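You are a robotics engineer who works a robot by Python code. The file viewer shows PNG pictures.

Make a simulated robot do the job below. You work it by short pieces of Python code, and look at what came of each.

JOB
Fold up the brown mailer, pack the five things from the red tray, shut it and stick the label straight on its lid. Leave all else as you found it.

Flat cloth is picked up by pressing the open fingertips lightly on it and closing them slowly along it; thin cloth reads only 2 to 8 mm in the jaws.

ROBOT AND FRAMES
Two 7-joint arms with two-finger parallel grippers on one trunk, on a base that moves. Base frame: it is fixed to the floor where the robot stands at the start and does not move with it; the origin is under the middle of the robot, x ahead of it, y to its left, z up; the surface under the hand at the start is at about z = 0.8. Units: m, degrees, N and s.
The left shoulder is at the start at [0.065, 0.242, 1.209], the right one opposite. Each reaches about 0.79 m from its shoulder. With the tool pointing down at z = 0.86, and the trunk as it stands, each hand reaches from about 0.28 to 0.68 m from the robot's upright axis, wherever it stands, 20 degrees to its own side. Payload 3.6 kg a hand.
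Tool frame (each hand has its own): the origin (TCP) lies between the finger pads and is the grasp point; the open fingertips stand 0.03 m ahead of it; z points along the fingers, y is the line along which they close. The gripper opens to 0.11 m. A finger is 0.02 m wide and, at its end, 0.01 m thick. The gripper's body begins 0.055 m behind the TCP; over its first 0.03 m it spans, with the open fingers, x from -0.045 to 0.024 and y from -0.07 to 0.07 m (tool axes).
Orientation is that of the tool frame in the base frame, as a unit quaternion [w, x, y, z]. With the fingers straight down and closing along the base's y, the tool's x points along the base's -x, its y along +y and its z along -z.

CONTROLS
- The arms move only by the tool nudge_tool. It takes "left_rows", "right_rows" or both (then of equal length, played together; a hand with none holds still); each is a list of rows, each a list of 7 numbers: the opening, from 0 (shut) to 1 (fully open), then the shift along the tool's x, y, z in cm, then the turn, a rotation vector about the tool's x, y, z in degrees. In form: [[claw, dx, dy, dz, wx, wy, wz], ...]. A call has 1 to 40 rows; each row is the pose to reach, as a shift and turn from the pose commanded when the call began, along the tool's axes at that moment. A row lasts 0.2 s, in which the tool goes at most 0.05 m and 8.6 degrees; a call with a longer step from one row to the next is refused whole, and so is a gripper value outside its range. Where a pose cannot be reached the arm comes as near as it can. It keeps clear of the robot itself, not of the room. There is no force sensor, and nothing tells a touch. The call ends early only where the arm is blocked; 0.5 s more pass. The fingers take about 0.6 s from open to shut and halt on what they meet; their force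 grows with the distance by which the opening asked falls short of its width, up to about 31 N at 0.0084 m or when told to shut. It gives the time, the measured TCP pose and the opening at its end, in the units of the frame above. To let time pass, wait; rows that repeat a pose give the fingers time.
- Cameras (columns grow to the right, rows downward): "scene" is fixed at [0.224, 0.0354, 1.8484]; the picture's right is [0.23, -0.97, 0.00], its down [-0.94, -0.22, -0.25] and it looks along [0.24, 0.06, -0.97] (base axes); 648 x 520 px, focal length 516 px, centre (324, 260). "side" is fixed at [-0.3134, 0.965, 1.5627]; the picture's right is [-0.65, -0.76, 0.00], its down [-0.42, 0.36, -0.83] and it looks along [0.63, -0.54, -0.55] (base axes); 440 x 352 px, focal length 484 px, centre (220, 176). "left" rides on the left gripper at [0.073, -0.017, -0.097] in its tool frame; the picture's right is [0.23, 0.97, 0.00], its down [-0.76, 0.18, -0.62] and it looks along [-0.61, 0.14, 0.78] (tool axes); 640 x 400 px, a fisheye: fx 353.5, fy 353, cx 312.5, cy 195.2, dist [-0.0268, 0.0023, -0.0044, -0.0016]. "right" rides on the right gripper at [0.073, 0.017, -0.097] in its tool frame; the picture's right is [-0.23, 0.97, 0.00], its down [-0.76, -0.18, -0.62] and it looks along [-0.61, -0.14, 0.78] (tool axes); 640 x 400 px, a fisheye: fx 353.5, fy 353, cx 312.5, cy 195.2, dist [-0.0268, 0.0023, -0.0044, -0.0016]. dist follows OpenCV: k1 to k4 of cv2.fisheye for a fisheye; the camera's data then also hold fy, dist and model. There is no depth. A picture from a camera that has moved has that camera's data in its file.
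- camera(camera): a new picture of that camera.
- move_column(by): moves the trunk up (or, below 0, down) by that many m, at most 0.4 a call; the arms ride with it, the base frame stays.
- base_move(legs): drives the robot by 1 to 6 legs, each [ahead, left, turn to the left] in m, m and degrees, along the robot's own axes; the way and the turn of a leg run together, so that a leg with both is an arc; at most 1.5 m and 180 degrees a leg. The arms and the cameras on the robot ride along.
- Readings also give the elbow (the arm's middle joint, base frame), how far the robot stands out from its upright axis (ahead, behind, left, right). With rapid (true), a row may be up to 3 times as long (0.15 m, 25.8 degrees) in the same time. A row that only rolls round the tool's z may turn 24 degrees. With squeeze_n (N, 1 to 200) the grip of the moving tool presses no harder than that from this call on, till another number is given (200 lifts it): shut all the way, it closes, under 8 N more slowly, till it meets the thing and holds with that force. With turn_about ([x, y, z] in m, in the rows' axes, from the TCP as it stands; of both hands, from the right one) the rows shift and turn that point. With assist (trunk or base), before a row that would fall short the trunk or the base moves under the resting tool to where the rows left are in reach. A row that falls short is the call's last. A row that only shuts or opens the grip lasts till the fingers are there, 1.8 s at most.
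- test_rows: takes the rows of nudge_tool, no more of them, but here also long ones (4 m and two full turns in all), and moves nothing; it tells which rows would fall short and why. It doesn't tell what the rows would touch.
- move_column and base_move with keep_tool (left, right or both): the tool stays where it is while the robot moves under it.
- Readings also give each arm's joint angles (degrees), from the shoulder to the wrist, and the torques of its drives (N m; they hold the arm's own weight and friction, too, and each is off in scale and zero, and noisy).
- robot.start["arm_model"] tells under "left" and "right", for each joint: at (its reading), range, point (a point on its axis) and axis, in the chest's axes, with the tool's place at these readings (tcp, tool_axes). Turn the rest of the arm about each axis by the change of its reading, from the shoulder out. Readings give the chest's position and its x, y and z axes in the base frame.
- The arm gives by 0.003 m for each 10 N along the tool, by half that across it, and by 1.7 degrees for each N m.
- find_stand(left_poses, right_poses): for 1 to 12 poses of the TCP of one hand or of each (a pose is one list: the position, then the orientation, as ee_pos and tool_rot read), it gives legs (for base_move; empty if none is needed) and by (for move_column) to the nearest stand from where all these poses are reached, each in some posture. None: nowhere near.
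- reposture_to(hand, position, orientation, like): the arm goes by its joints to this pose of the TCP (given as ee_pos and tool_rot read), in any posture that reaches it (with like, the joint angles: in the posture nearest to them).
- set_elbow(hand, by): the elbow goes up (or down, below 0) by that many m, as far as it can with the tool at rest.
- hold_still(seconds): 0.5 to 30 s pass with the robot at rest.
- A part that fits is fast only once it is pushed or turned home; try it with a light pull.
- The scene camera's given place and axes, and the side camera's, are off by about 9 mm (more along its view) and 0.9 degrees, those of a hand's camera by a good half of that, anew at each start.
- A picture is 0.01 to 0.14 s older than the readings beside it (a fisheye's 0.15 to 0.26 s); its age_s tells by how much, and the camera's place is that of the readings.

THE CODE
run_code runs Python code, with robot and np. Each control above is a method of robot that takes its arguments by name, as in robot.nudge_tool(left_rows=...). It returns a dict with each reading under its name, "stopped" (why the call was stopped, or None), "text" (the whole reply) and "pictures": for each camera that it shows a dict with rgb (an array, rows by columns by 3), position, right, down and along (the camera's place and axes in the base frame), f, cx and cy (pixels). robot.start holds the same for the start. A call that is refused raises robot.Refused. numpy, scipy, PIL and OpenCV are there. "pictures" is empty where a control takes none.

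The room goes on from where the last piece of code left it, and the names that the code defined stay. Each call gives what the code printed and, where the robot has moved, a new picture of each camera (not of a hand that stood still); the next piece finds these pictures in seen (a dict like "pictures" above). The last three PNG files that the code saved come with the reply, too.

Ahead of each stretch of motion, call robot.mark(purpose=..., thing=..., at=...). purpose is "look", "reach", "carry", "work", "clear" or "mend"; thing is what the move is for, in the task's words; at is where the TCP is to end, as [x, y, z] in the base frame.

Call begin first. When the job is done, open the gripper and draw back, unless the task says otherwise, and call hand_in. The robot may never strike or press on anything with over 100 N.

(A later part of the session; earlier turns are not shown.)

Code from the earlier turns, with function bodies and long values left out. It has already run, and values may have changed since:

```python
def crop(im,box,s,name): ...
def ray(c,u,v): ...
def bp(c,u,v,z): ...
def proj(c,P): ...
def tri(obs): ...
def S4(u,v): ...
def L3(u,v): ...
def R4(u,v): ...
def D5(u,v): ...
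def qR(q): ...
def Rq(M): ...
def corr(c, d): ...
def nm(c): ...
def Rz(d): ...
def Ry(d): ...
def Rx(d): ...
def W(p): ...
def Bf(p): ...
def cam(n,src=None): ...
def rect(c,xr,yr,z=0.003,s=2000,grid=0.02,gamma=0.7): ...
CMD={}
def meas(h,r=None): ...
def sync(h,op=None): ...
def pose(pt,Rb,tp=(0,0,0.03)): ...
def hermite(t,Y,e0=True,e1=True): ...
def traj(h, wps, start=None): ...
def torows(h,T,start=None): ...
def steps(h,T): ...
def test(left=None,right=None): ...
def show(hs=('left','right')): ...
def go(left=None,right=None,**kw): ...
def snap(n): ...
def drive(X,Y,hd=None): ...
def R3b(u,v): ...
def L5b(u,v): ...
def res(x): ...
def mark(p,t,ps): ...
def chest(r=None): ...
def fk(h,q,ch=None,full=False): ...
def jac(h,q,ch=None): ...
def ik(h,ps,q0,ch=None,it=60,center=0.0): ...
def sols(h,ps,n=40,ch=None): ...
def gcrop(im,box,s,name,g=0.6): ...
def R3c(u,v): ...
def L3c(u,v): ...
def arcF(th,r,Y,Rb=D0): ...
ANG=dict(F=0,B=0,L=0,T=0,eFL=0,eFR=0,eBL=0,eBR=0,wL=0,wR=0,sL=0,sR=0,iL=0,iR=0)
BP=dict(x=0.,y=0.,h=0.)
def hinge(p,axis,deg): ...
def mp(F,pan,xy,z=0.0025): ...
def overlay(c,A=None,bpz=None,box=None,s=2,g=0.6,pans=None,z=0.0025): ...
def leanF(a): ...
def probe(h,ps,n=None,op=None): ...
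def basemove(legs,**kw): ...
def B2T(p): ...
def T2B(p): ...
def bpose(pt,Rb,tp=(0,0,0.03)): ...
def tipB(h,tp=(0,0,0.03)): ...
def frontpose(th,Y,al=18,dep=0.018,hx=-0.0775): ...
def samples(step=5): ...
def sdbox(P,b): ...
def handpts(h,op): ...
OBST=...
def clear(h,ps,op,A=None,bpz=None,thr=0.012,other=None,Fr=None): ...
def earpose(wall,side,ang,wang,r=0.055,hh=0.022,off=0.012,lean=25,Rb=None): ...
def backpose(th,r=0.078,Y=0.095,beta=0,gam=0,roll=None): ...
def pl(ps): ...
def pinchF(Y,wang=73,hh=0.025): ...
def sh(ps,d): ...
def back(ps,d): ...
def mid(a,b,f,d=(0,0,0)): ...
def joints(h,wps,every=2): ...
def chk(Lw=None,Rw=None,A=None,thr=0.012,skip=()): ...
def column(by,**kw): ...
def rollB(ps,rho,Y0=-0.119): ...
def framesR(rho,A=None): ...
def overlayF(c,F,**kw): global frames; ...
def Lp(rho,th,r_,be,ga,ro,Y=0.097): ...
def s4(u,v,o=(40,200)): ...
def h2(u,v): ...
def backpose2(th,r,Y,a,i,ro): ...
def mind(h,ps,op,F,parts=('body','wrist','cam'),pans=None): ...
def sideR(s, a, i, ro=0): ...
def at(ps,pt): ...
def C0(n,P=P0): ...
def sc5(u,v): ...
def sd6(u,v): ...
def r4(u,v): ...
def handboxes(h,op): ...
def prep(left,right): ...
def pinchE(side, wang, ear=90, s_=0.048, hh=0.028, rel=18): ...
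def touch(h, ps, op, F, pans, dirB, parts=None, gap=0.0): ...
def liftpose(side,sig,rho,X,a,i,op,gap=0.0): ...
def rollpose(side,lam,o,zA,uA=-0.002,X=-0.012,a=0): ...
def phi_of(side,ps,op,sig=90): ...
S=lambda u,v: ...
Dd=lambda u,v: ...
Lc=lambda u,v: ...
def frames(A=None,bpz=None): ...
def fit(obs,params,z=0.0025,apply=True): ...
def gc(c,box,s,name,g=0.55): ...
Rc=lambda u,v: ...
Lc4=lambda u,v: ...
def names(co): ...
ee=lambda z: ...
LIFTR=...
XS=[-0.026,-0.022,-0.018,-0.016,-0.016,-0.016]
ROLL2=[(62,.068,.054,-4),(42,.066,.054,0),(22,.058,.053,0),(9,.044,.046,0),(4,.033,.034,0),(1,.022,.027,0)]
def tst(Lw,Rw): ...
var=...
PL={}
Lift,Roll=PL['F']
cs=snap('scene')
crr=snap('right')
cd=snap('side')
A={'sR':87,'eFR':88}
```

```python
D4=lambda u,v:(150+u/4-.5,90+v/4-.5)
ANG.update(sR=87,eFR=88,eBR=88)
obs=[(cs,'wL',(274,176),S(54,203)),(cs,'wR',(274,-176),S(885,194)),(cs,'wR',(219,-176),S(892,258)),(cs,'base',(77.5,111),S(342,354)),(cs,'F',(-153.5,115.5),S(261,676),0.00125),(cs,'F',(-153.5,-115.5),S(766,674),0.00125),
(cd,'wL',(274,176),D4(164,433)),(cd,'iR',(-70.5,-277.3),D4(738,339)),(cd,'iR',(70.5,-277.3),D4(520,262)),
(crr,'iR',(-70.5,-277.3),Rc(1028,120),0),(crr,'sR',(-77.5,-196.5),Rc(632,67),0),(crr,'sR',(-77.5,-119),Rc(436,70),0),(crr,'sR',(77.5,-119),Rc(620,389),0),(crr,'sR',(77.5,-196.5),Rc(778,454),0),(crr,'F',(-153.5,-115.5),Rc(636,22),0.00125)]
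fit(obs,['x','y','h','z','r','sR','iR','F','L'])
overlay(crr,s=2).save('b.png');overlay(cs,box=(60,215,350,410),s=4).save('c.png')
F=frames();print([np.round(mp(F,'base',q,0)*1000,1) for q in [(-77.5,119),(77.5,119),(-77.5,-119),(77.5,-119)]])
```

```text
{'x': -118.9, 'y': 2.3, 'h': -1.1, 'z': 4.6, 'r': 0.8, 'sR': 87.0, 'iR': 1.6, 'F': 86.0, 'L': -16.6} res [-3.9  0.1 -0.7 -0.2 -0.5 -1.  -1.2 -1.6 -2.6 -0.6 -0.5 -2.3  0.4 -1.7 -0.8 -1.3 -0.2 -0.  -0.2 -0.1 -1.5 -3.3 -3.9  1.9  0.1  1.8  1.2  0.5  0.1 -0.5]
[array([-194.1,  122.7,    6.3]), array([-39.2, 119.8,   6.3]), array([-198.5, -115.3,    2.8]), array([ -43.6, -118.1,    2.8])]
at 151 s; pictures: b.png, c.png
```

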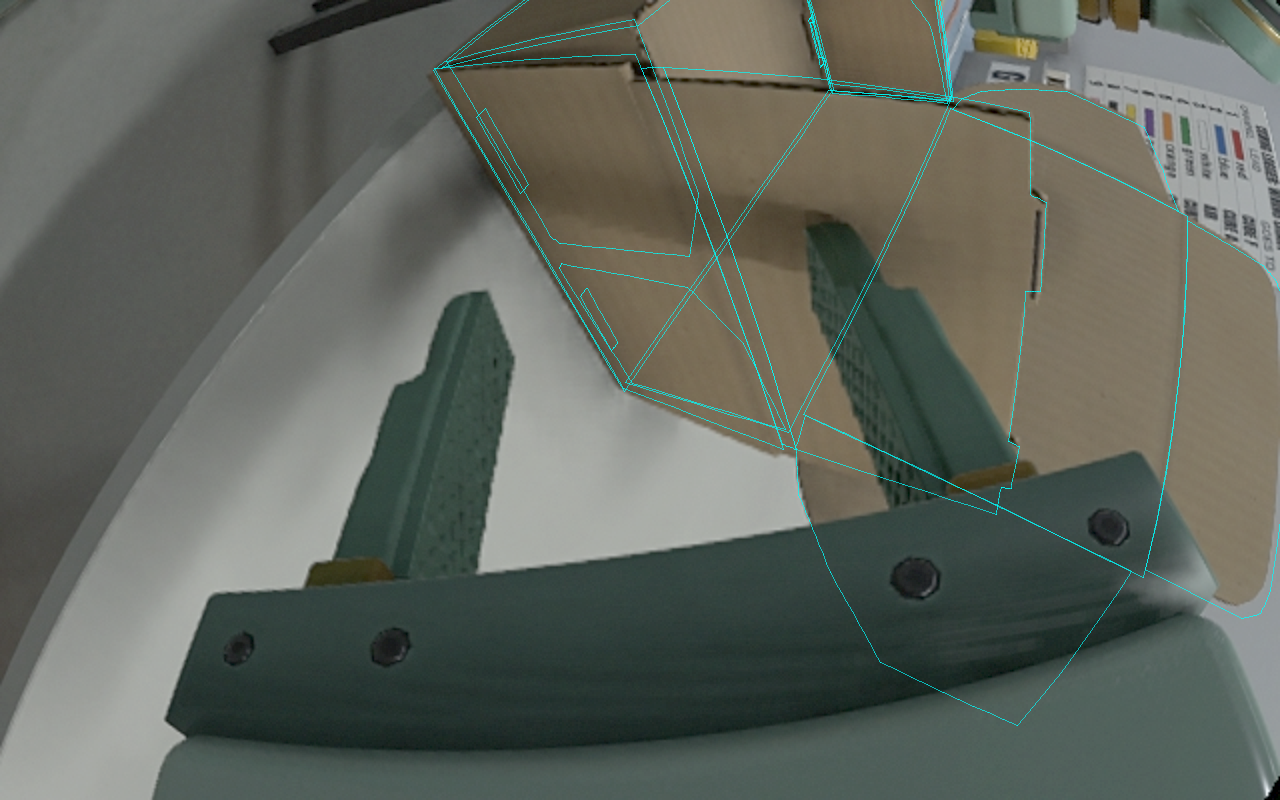

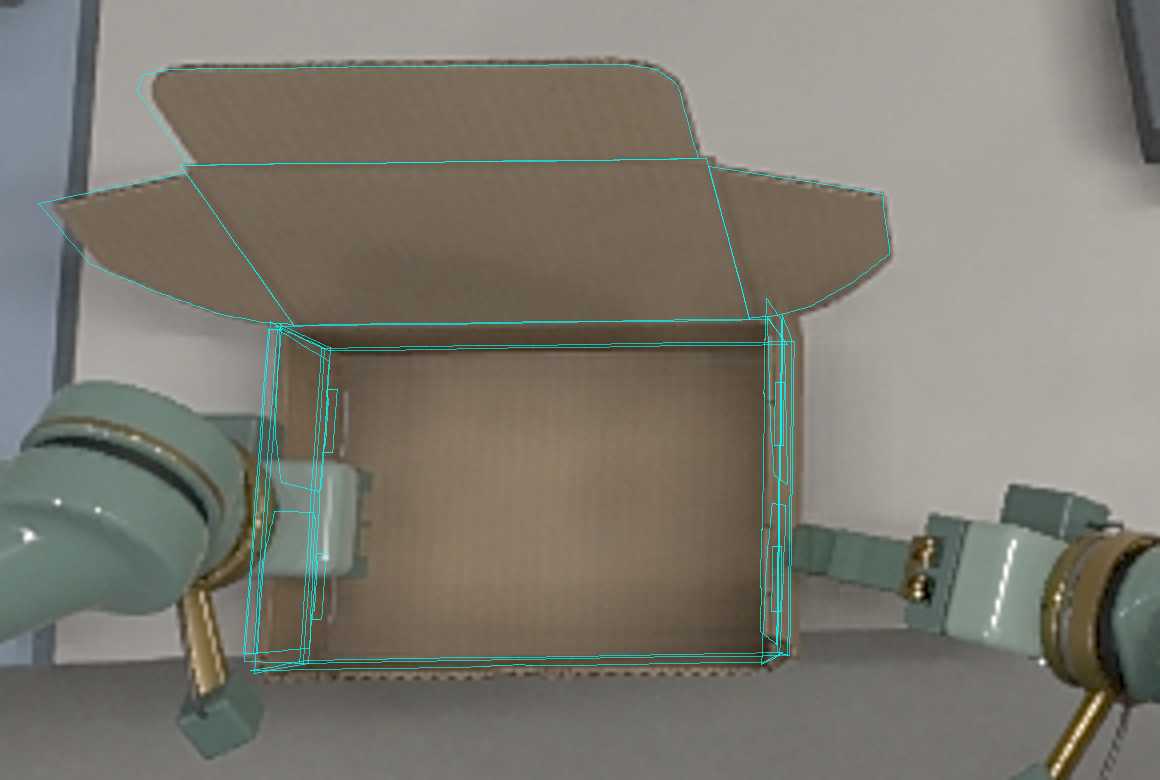

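```python
BP.update(x=-0.121,y=-0.002,h=-1.1,z=0,r=0,p=0)
ROLL3=[(50,.068,.058,-5),(38,.065,.056,0),(22,.058,.056,0),(10,.047,.054,0),(7,.041,.044,0),(4,.033,.034,0),(1,.022,.027,0)]
XS=[-0.032,-0.027,-0.022,-0.019,-0.018,-0.017,-0.016]
Roll=[(2 if j>3 else 3,rollpose('R',l,o,z,uA=-0.0015,X=X,a=a),o/0.11) for j,((l,o,z,a),X) in enumerate(zip(ROLL3,XS))]
print(tst(None,Roll))
mark('work','right inner wall of the mailer',Roll[-1][1])
r=go(right=Roll[:4])
dz=(meas('right')[0]-CMD['right'][0])[2]
if not r['stopped'] and dz<0.004:
    r=go(right=Roll[4:])
cs=snap('scene');cl=snap('left');crr=snap('right');cd=snap('side')
A={'sR':90,'iR':163}
overlay(crr,A,s=2).save('b.png');overlay(cs,A,box=(60,215,350,410),s=4).save('c.png')
```

```text
(18, 'every row is in reach')
left tip(box mm) [-136.7  113.7   25.2] meas-cmd [-0.7 -2.   5.2] rot [ 0.3 -0.4  0.8] open 0.0084 q [67.6, 27.5, -76.0, 97.3, 99.8, -112.8, 101.3] tq [7.86, 1.41, 1.95, 1.89, 0.11, -0.19, -0.24] elbow [-0.279  0.367  0.25 ]
right tip(box mm) [-141.1  -98.3   57.9] meas-cmd [ 0.8  0.7 -0.2] rot [-0.1  0.1 -0.2] open 0.047 q [97.9, 32.5, -110.9, 102.9, 107.9, -70.8, 90.6] tq [14.88, -2.19, 5.21, -1.76, -0.27, -0.13, -0.15] elbow [-0.256 -0.381  0.377]
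left tip(box mm) [-138.   114.3   27. ] meas-cmd [-1.9 -1.4  7. ] rot [ 0.2 -0.3  0.8] open 0.0084 q [67.6, 27.5, -76.0, 97.2, 99.9, -112.9, 101.2] tq [8.76, 0.72, 1.71, 0.94, 0.88, -0.45, -0.31] elbow [-0.279  0.367  0.25 ]
right tip(box mm) [-138.1 -109.9   28.6] meas-cmd [1.  1.3 1.4] rot [-0.3 -0.2  0. ] open 0.022 q [97.6, 26.5, -115.3, 98.6, 106.5, -75.6, 95.6] tq [12.78, -0.81, 4.36, -1.55, -0.33, -0.06, -0.16] elbow [-0.24  -0.353  0.375]
at 156 s; pictures: scene, right, side, b.png, c.png
```

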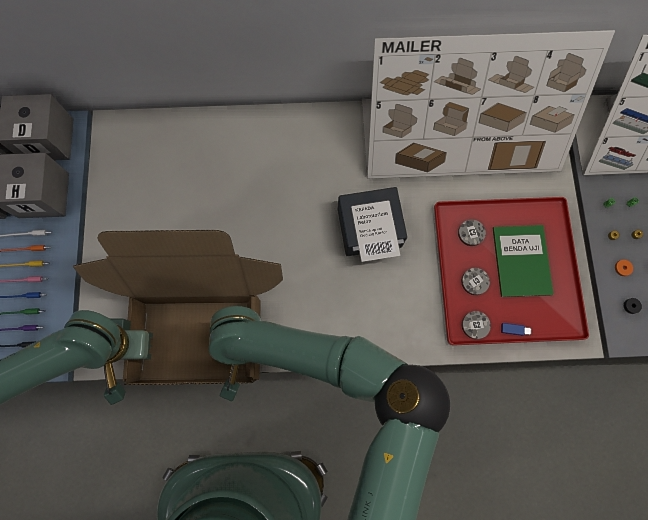

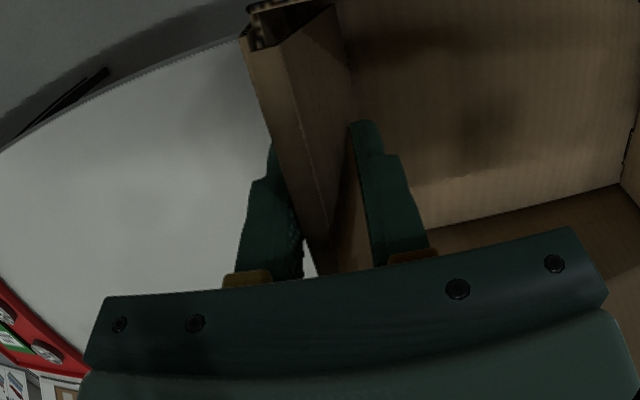

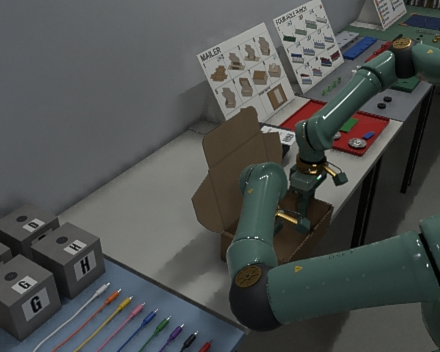

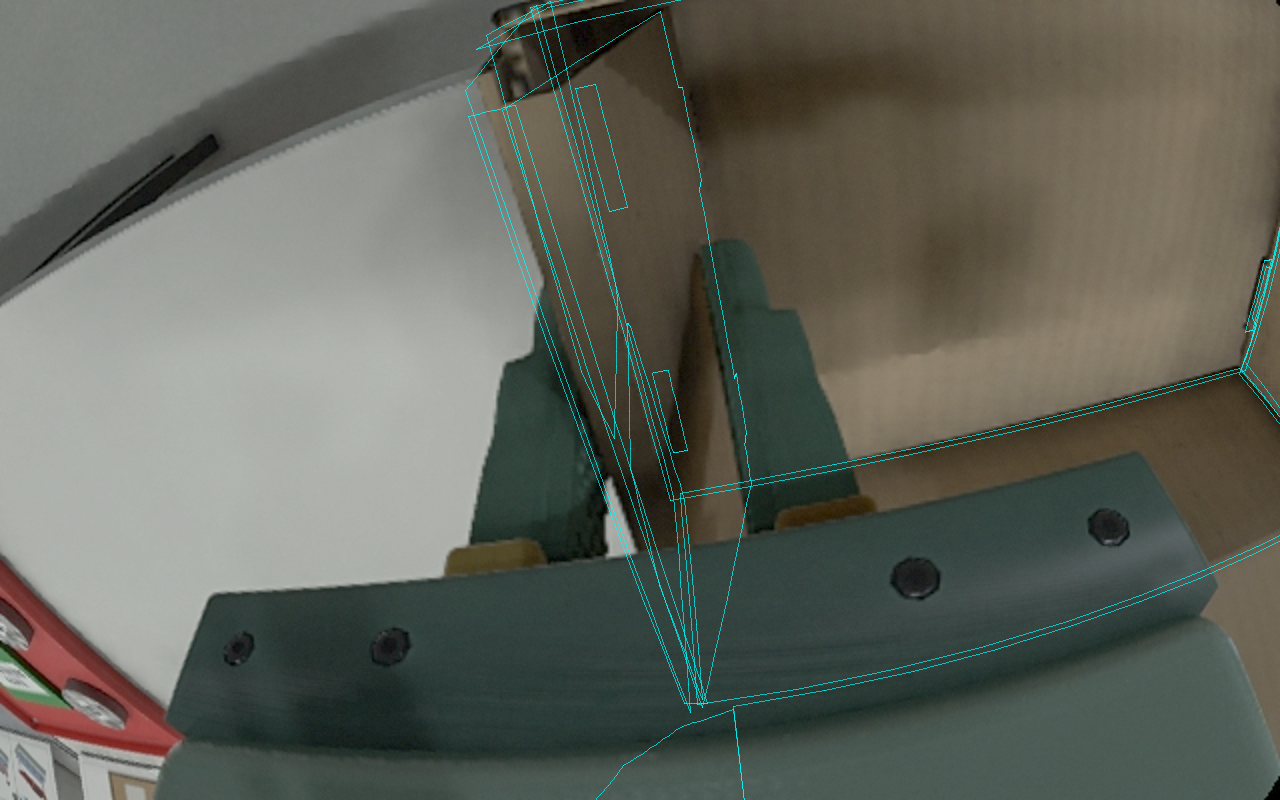

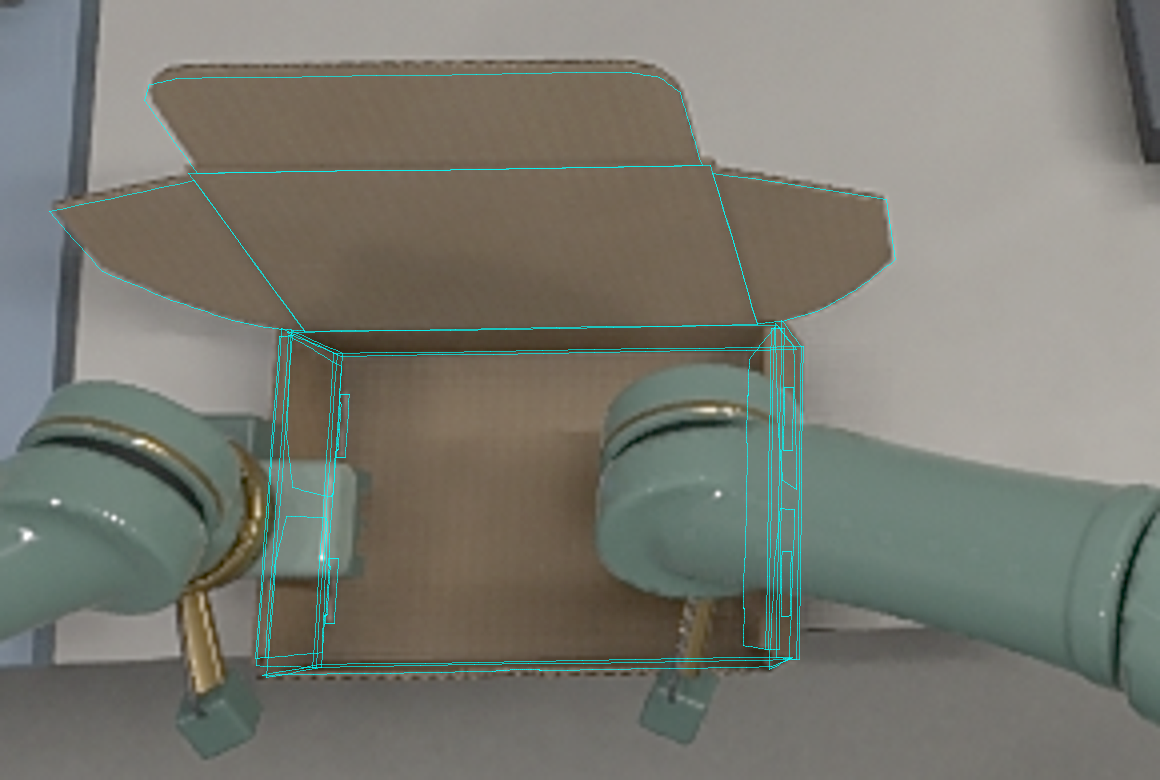

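```python
Rv=sideR(-1,0,90)
q1=bpose([-0.016,-0.1165,0.026],Rv);q2=bpose([-0.016,-0.1165,0.020],Rv)
r=go(right=[(3,q1,0.006/0.11),(2,q1,0.0),(2,q2,0.0)])
cs=snap('scene');cl=snap('left');crr=snap('right');cd=snap('side')
ANG.update(sR=90,iR=180,eFR=90,eBR=90)
gc(crr,(200,0,400,290),4,'a.png');gc(cl,(280,0,460,270),4,'b.png');gc(cs,(105,280,285,405),6,'c.png')
```

```text
left tip(box mm) [-138.   114.3   26.9] meas-cmd [-1.9 -1.4  6.9] rot [ 0.2 -0.3  0.8] open 0.0084 q [67.5, 27.4, -75.9, 96.9, 99.8, -112.8, 101.0] tq [8.06, 0.13, 1.89, 2.0, 0.84, -0.16, -0.31] elbow [-0.279  0.367  0.25 ]
right tip(box mm) [-137.4 -116.5   28.1] meas-cmd [1.9 1.6 8.1] rot [-0.2 -0.3  0. ] open 0.0087 q [97.6, 26.8, -115.6, 98.4, 106.5, -76.1, 95.3] tq [6.55, -2.58, 0.44, -2.39, -0.58, 0.25, -0.09] elbow [-0.245 -0.353  0.374]
at 157 s; pictures: scene, right, side, a.png, b.png, c.png
```

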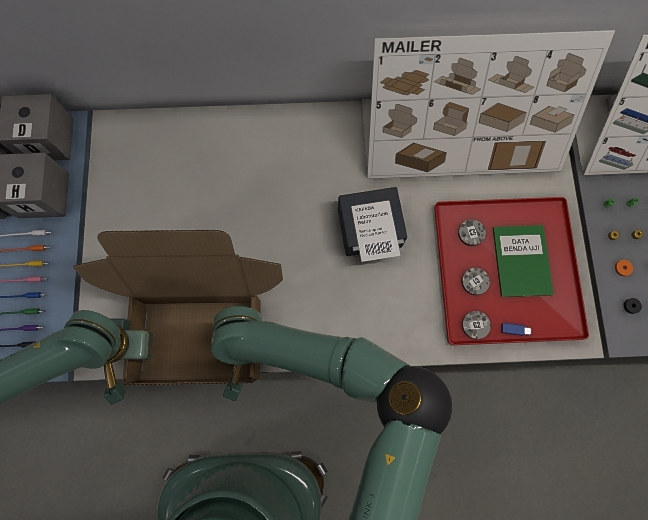

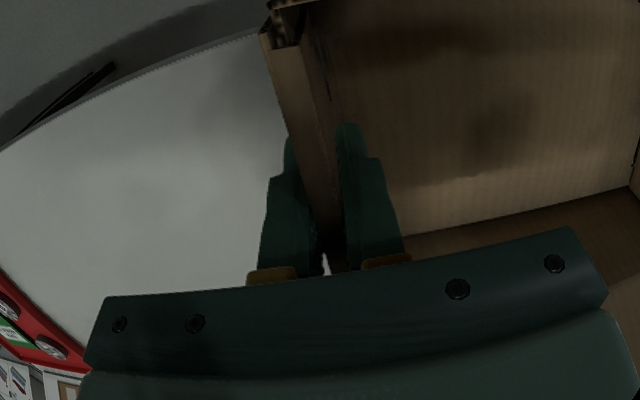

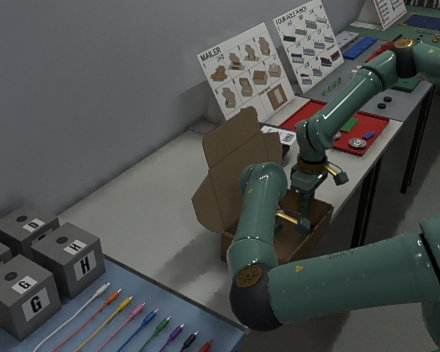

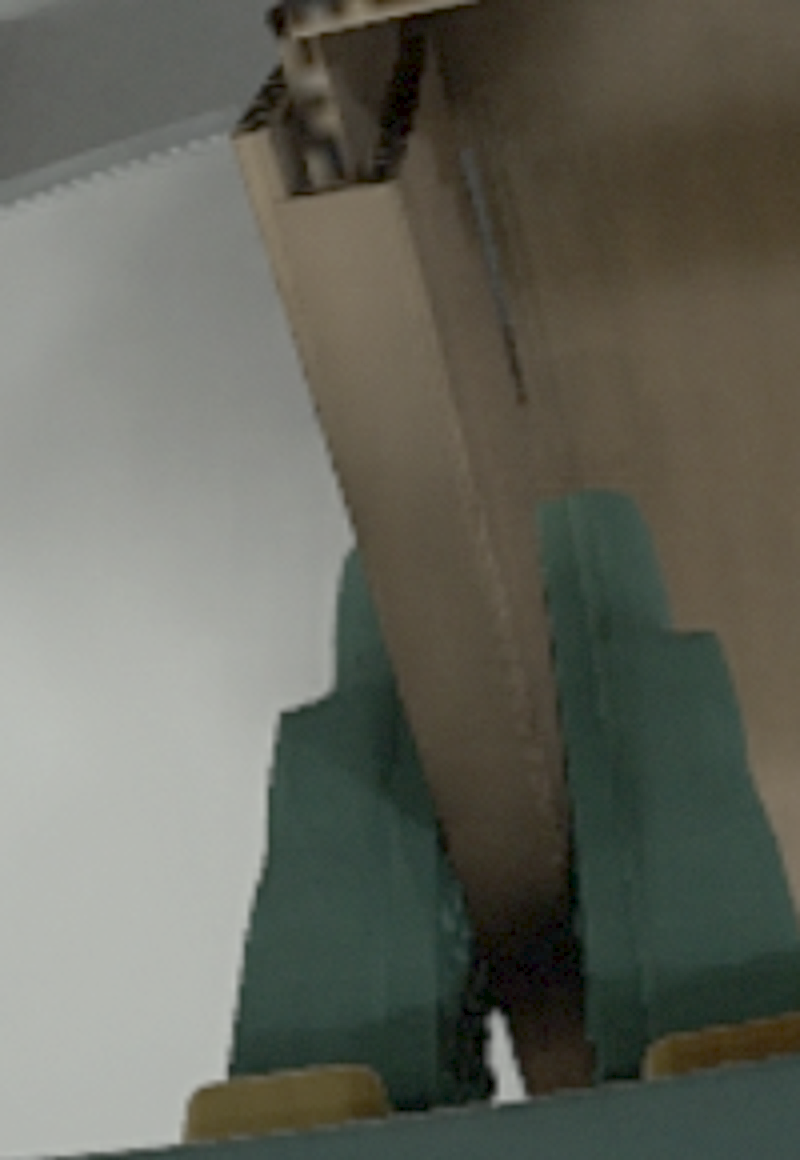

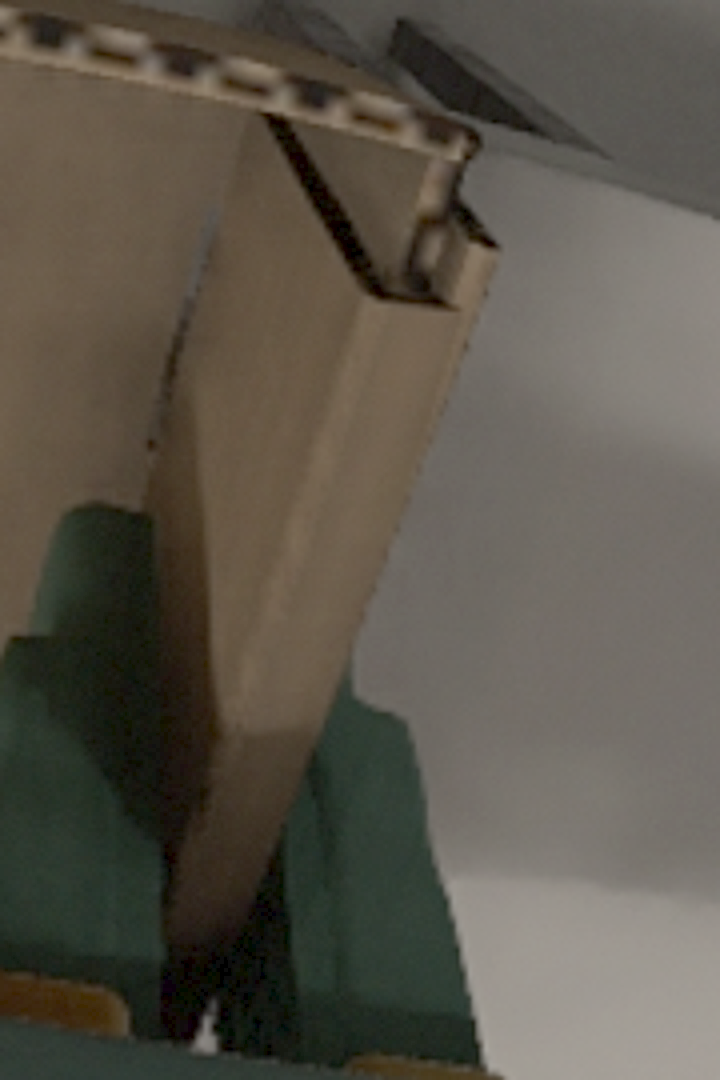

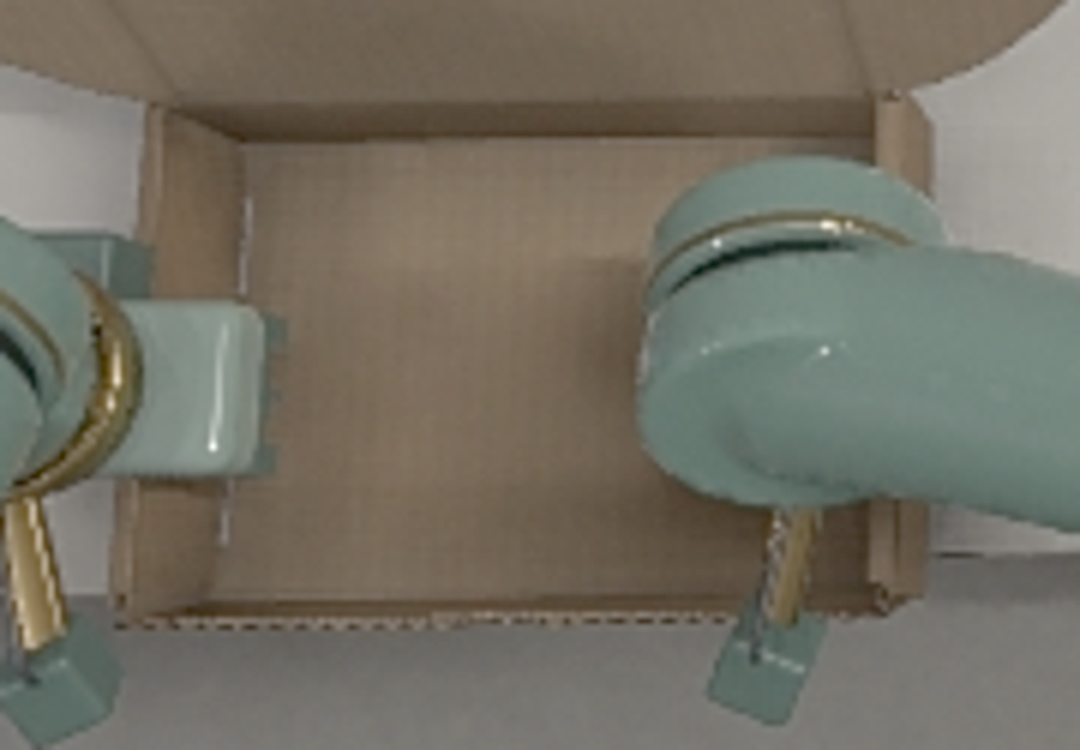

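```python
dT=np.array([-0.065-BP['x'],-0.125-BP['y'],0])
cL=CMD['left'][:2];cR=CMD['right'][:2]
def way(c): return [(2,sh(c,[0,0,0.016]),0),(4,sh(c,dT*0.55+[0,0,0.024]),0),(4,sh(c,dT+[0,0,0.014]),0),(2,sh(c,dT+[0,0,0.003]),0)]
print(tst(way(cL),way(cR)))
print(OBST)
```

```text
(12, 'every row is in reach')
{'dispenser': ([0.035, 0.17], [-0.42, -0.285], [0, 0.08]), 'cubes': ([0.14, 0.42], [0.285, 0.6], [0, 0.095]), 'table': ([-0.19, 0.4], [-1.2, 0.3], [-0.03, 0]), 'cables': ([-0.19, 0.4], [0.3, 1], [-0.03, 0.01]), 'tray': ([-0.15, 0.16], [-0.78, -0.49], [0, 0.025]), 'card': ([0.21, 0.42], [-0.8, -0.34], [0, 0.3]), 'label': ([0.01, 0.05], [-0.405, -0.32], [0.07, 0.08])}
at 157 s; pictures: scene, side
```

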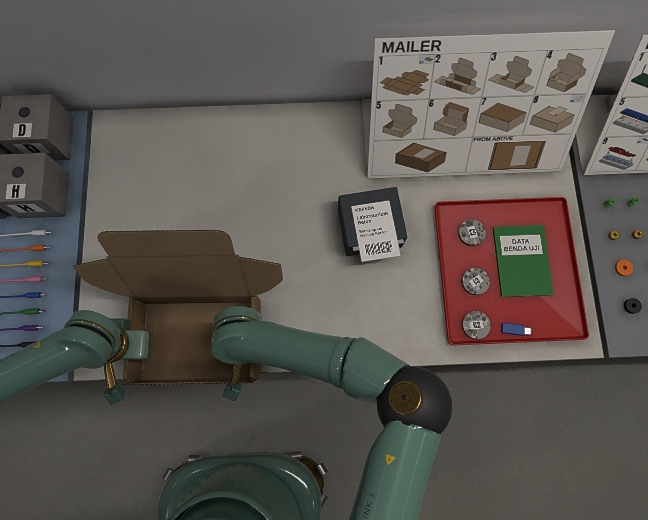

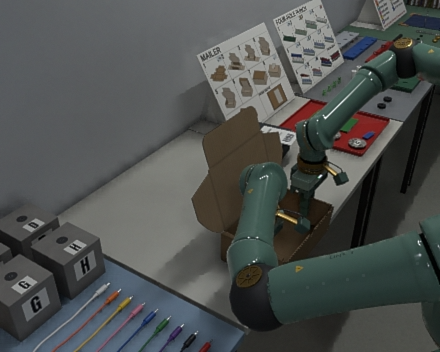

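```python
wl,wr=way(cL),way(cR)
mark('carry','the folded mailer',wr[-1][1])
r=go(wl,wr)
if not r['stopped']:
    mark('clear','the folded mailer',sh(wr[-1][1],[0,0,0.012]))
    r=go([(2,sh(wl[-1][1],[0,-0.003,0.003]),0.24),(1,sh(wl[-1][1],[0,-0.006,0.008]),0.3)],[(2,sh(wr[-1][1],[0,0.003,0.003]),0.24),(1,sh(wr[-1][1],[0,0.006,0.008]),0.3)])
BP.update(x=-0.065,y=-0.125)
cs=snap('scene');cl=snap('left');crr=snap('right');cd=snap('side')
gc(crr,(180,0,420,290),4,'a.png');gc(cl,(230,0,470,270),4,'b.png');overlay(cs,box=(110,170,400,380),s=4).save('c.png')
```

```text
left tip(box mm) [-81.9  -8.   25.8] meas-cmd [-1.8 -0.7  2.8] rot [ 0.2 -0.3  1. ] open 0.0084 q [71.9, 1.4, -75.4, 64.5, 95.8, -110.0, 93.7] tq [12.07, -0.02, 2.11, 1.92, 0.06, -1.08, -0.26] elbow [-0.249  0.222  0.258]
right tip(box mm) [ -83.4 -237.9   26.8] meas-cmd [-0.2  3.3  3.8] rot [-0.  -0.3  0.1] open 0.0087 q [96.3, 39.7, -113.8, 88.0, 110.7, -76.5, 71.2] tq [10.35, -0.33, 1.77, -3.16, -0.19, -0.55, -0.21] elbow [-0.274 -0.417  0.374]
left tip(box mm) [-82.9 -14.   28.1] meas-cmd [-2.8 -0.7 -2.9] rot [ 0.5 -0.1  0.1] open 0.033 q [72.4, 0.7, -75.6, 64.7, 96.5, -110.9, 94.4] tq [16.79, -1.42, 5.03, 2.96, -0.08, -0.28, 0.04] elbow [-0.246  0.224  0.26 ]
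right tip(box mm) [ -82.9 -234.    29.2] meas-cmd [ 0.3  1.2 -1.8] rot [0.1 0.2 0.1] open 0.0331 q [96.7, 39.4, -113.8, 88.5, 111.3, -77.1, 72.1] tq [16.41, -0.93, 5.71, -1.67, -0.25, -0.16, -0.16] elbow [-0.277 -0.415  0.37 ]
at 162 s; pictures: scene, right, left, side, a.png, b.png, c.png
```

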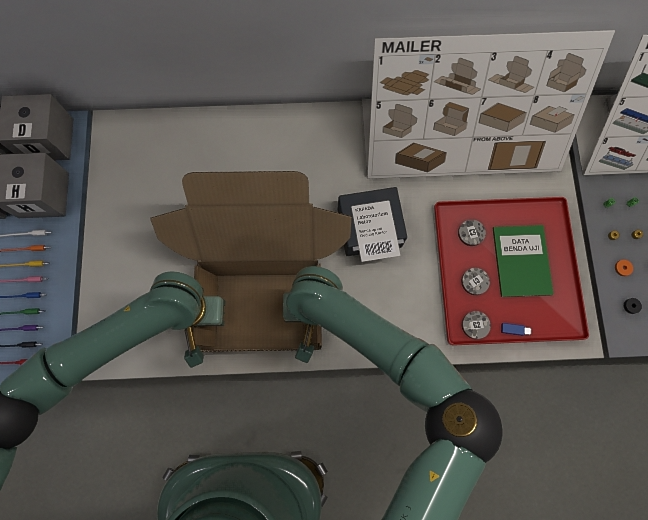

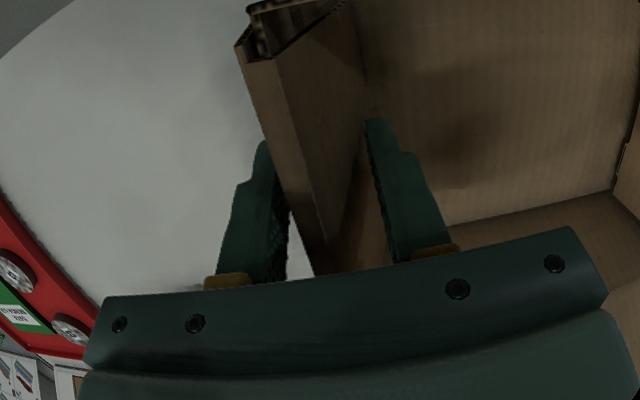

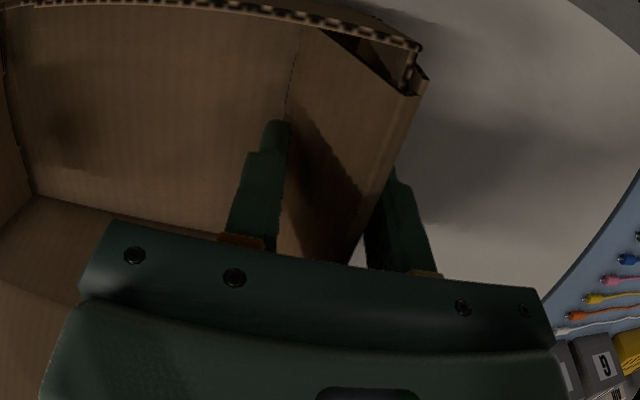

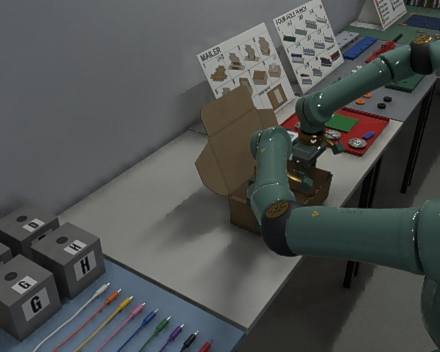

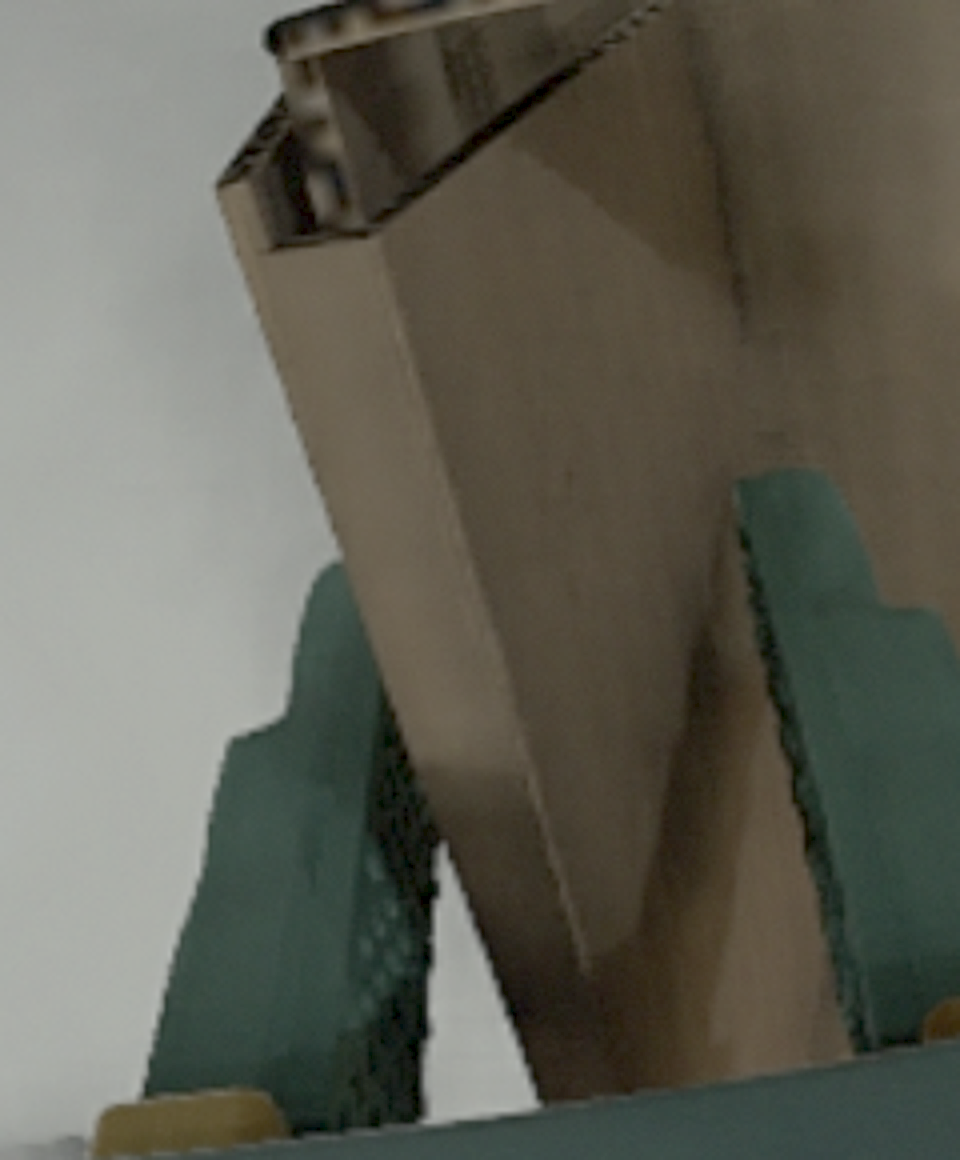

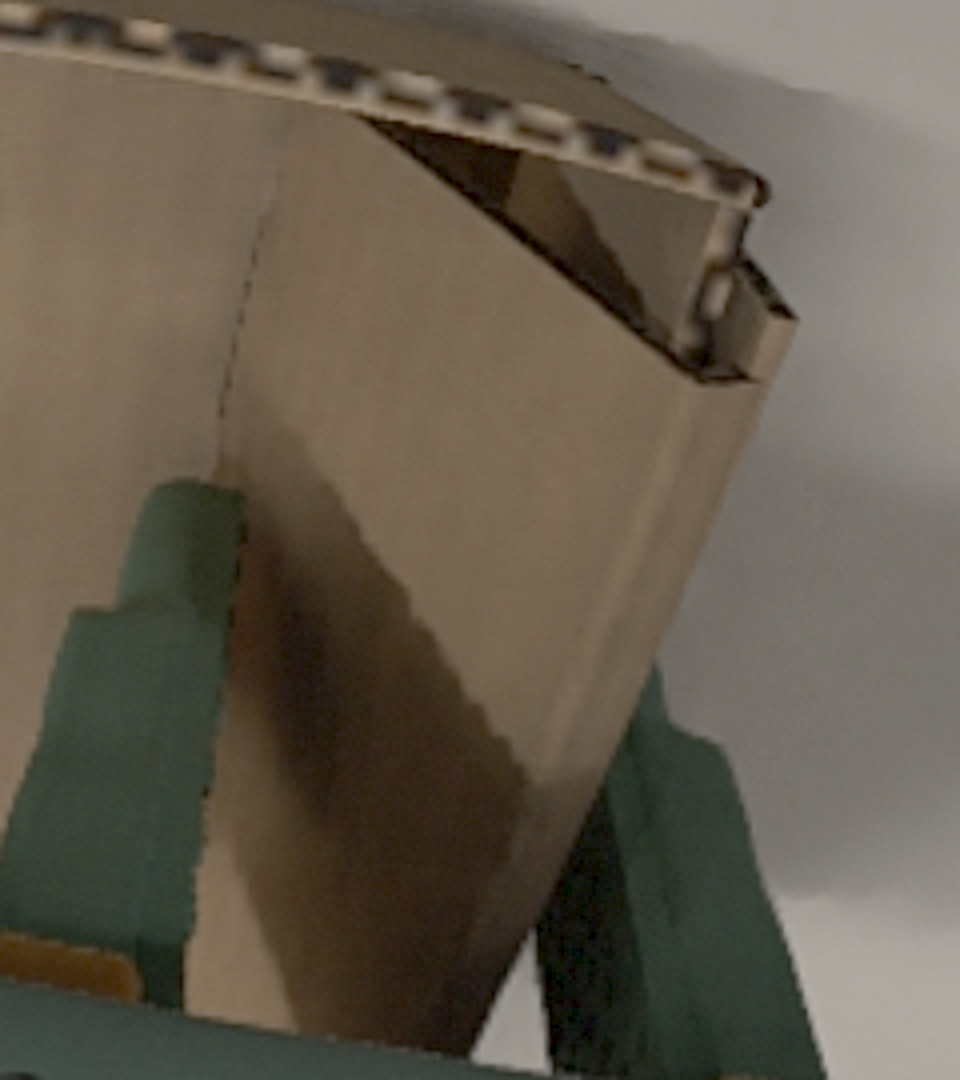

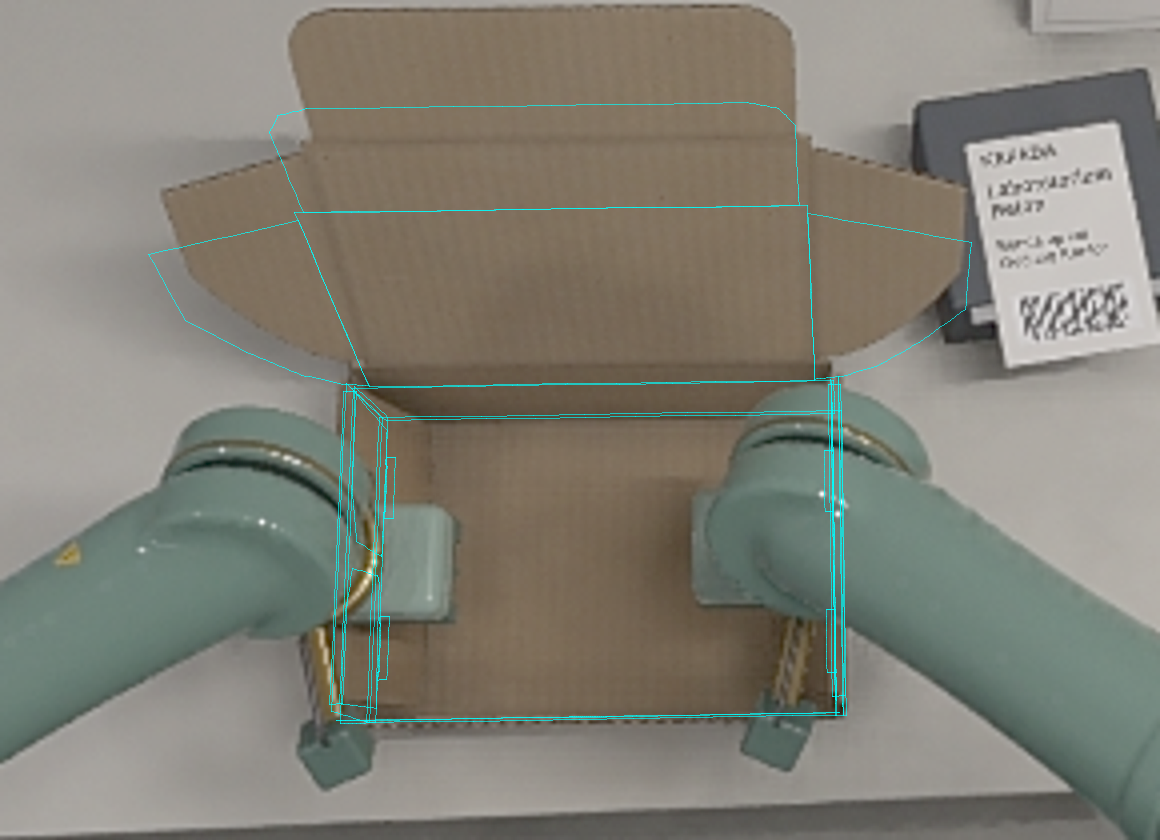

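```python
sync('left',0.3);sync('right',0.3)
S2=lambda u,v:(110+u/4-.5,170+v/4-.5)
La=lambda u,v:(230+u/4-.5,v/4-.5);Ra=lambda u,v:(180+u/4-.5,v/4-.5)
BP.update(x=-0.0665,y=-0.1233);ANG.update(iL=160,iR=160,B=83)
obs=[(cs,'wL',(274,176),S2(161,191)),(cs,'wR',(274,-176),S2(966,187)),(cs,'B',(154,115.5),S2(348,365)),(cs,'B',(154,-115.5),S2(831,361)),(cs,'base',(76.5,0),S2(610,417)),(cs,'F',(-153.5,0),S2(590,722),0.00125),
(cl,'F',(-153.5,115.5),La(755,190),0.00125),(crr,'F',(-153.5,-115.5),Ra(278,42),0.00125),(cl,'sL',(-77.5,196.5),La(798,320),0),(crr,'sR',(-77.5,-196.5),Ra(218,186),0)]
fit(obs,['x','y','h','F','B','L'])
print(handboxes('left',0.08))
def palm(side,z,lean=25,X=-0.038,Y=0.116):
    s=1 if side=='L' else -1
    return bpose([X,s*Y,z],leanF(lean),(0.024,0,-0.055))
for h,sd in(('left','L'),('right','R')):
    p=palm(sd,0.079);print(np.round(T2B(Bf(p[0]+p[1]@[0,0,0.03]))*1000,1),clear(h,p,0.085,{'iL':180,'iR':180},thr=0.012))
overlay(cl,s=2).save('a.png');overlay(crr,s=2).save('b.png');overlay(cs,box=(110,170,400,380),s=4).save('c.png')
```

```text
{'x': -63.5, 'y': -124.0, 'h': -1.6, 'F': 84.4, 'B': 83.6, 'L': -19.4} res [-0.4  0.1  0.6 -0.3  0.9  0.   0.4  0.1 -0.1 -0.9 -1.5 -0.3 -4.3 -0.5  1.4 -0.1 -5.8 -0.5  4.  -0.4]
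{'f+tip': ([-0.01, 0.01], [0.0044, 0.0144], [0, 0.03]), 'f+': ([-0.011, 0.011], [0.0044, 0.021400000000000002], [-0.055, 0]), 'f-tip': ([-0.01, 0.01], [-0.0144, -0.0044], [0, 0.03]), 'f-': ([-0.011, 0.011], [-0.021400000000000002, -0.0044], [-0.055, 0]), 'body': ([-0.027, 0.024], [-0.066, 0.066], [-0.125, -0.055]), 'wrist': ([-0.048, 0.048], [-0.048, 0.048], [-0.24, -0.125]), 'cam': ([0.058, 0.102], [-0.040999999999999995, 0.002999999999999999], [-0.128, -0.082]), 'conn': ([-0.05, -0.024], [-0.022, 0.022], [-0.125, -0.07])}
[ 19.7 116.   12.1] ['f+tip/base:6', 'f-tip/base:6', 'cam/F:8', 'f+tip/eBL:4', 'f+/eBL:4', 'f-tip/eBL:3', 'f-/eBL:3', 'f+tip/eFL:7', 'f+/eFL:4', 'f-tip/eFL:6', 'f-/eFL:3', 'body/eFL:1', 'cam/eFL:9', 'f+tip/sL:0', 'f+/sL:0', 'f-tip/sL:6', 'f-/sL:6', 'body/sL:-1', 'cam/sL:9', 'f+/pL:0', 'f-/pL:0', 'body/pL:-1', 'cam/pL:11', 'f+tip/iL:6', 'f+/iL:6', 'f-tip/iL:0', 'f-/iL:0', 'body/iL:-1', 'cam/iL:11', 'table:8']
[  19.7 -116.    12.1] ['f+tip/base:6', 'f-tip/base:6', 'cam/F:8', 'f+tip/eBR:3', 'f+/eBR:3', 'f-tip/eBR:4', 'f-/eBR:4', 'f+tip/eFR:6', 'f+/eFR:3', 'f-tip/eFR:7', 'f-/eFR:4', 'body/eFR:1', 'cam/eFR:9', 'f+tip/sR:6', 'f+/sR:6', 'f-tip/sR:0', 'f-/sR:0', 'body/sR:-1', 'cam/sR:9', 'f+/pR:0', 'f-/pR:0', 'body/pR:-1', 'cam/pR:11', 'f+tip/iR:0', 'f+/iR:0', 'f-tip/iR:6', 'f-/iR:6', 'body/iR:-1', 'cam/iR:11', 'table:8']
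at 162 s; pictures: a.png, b.png, c.png
```

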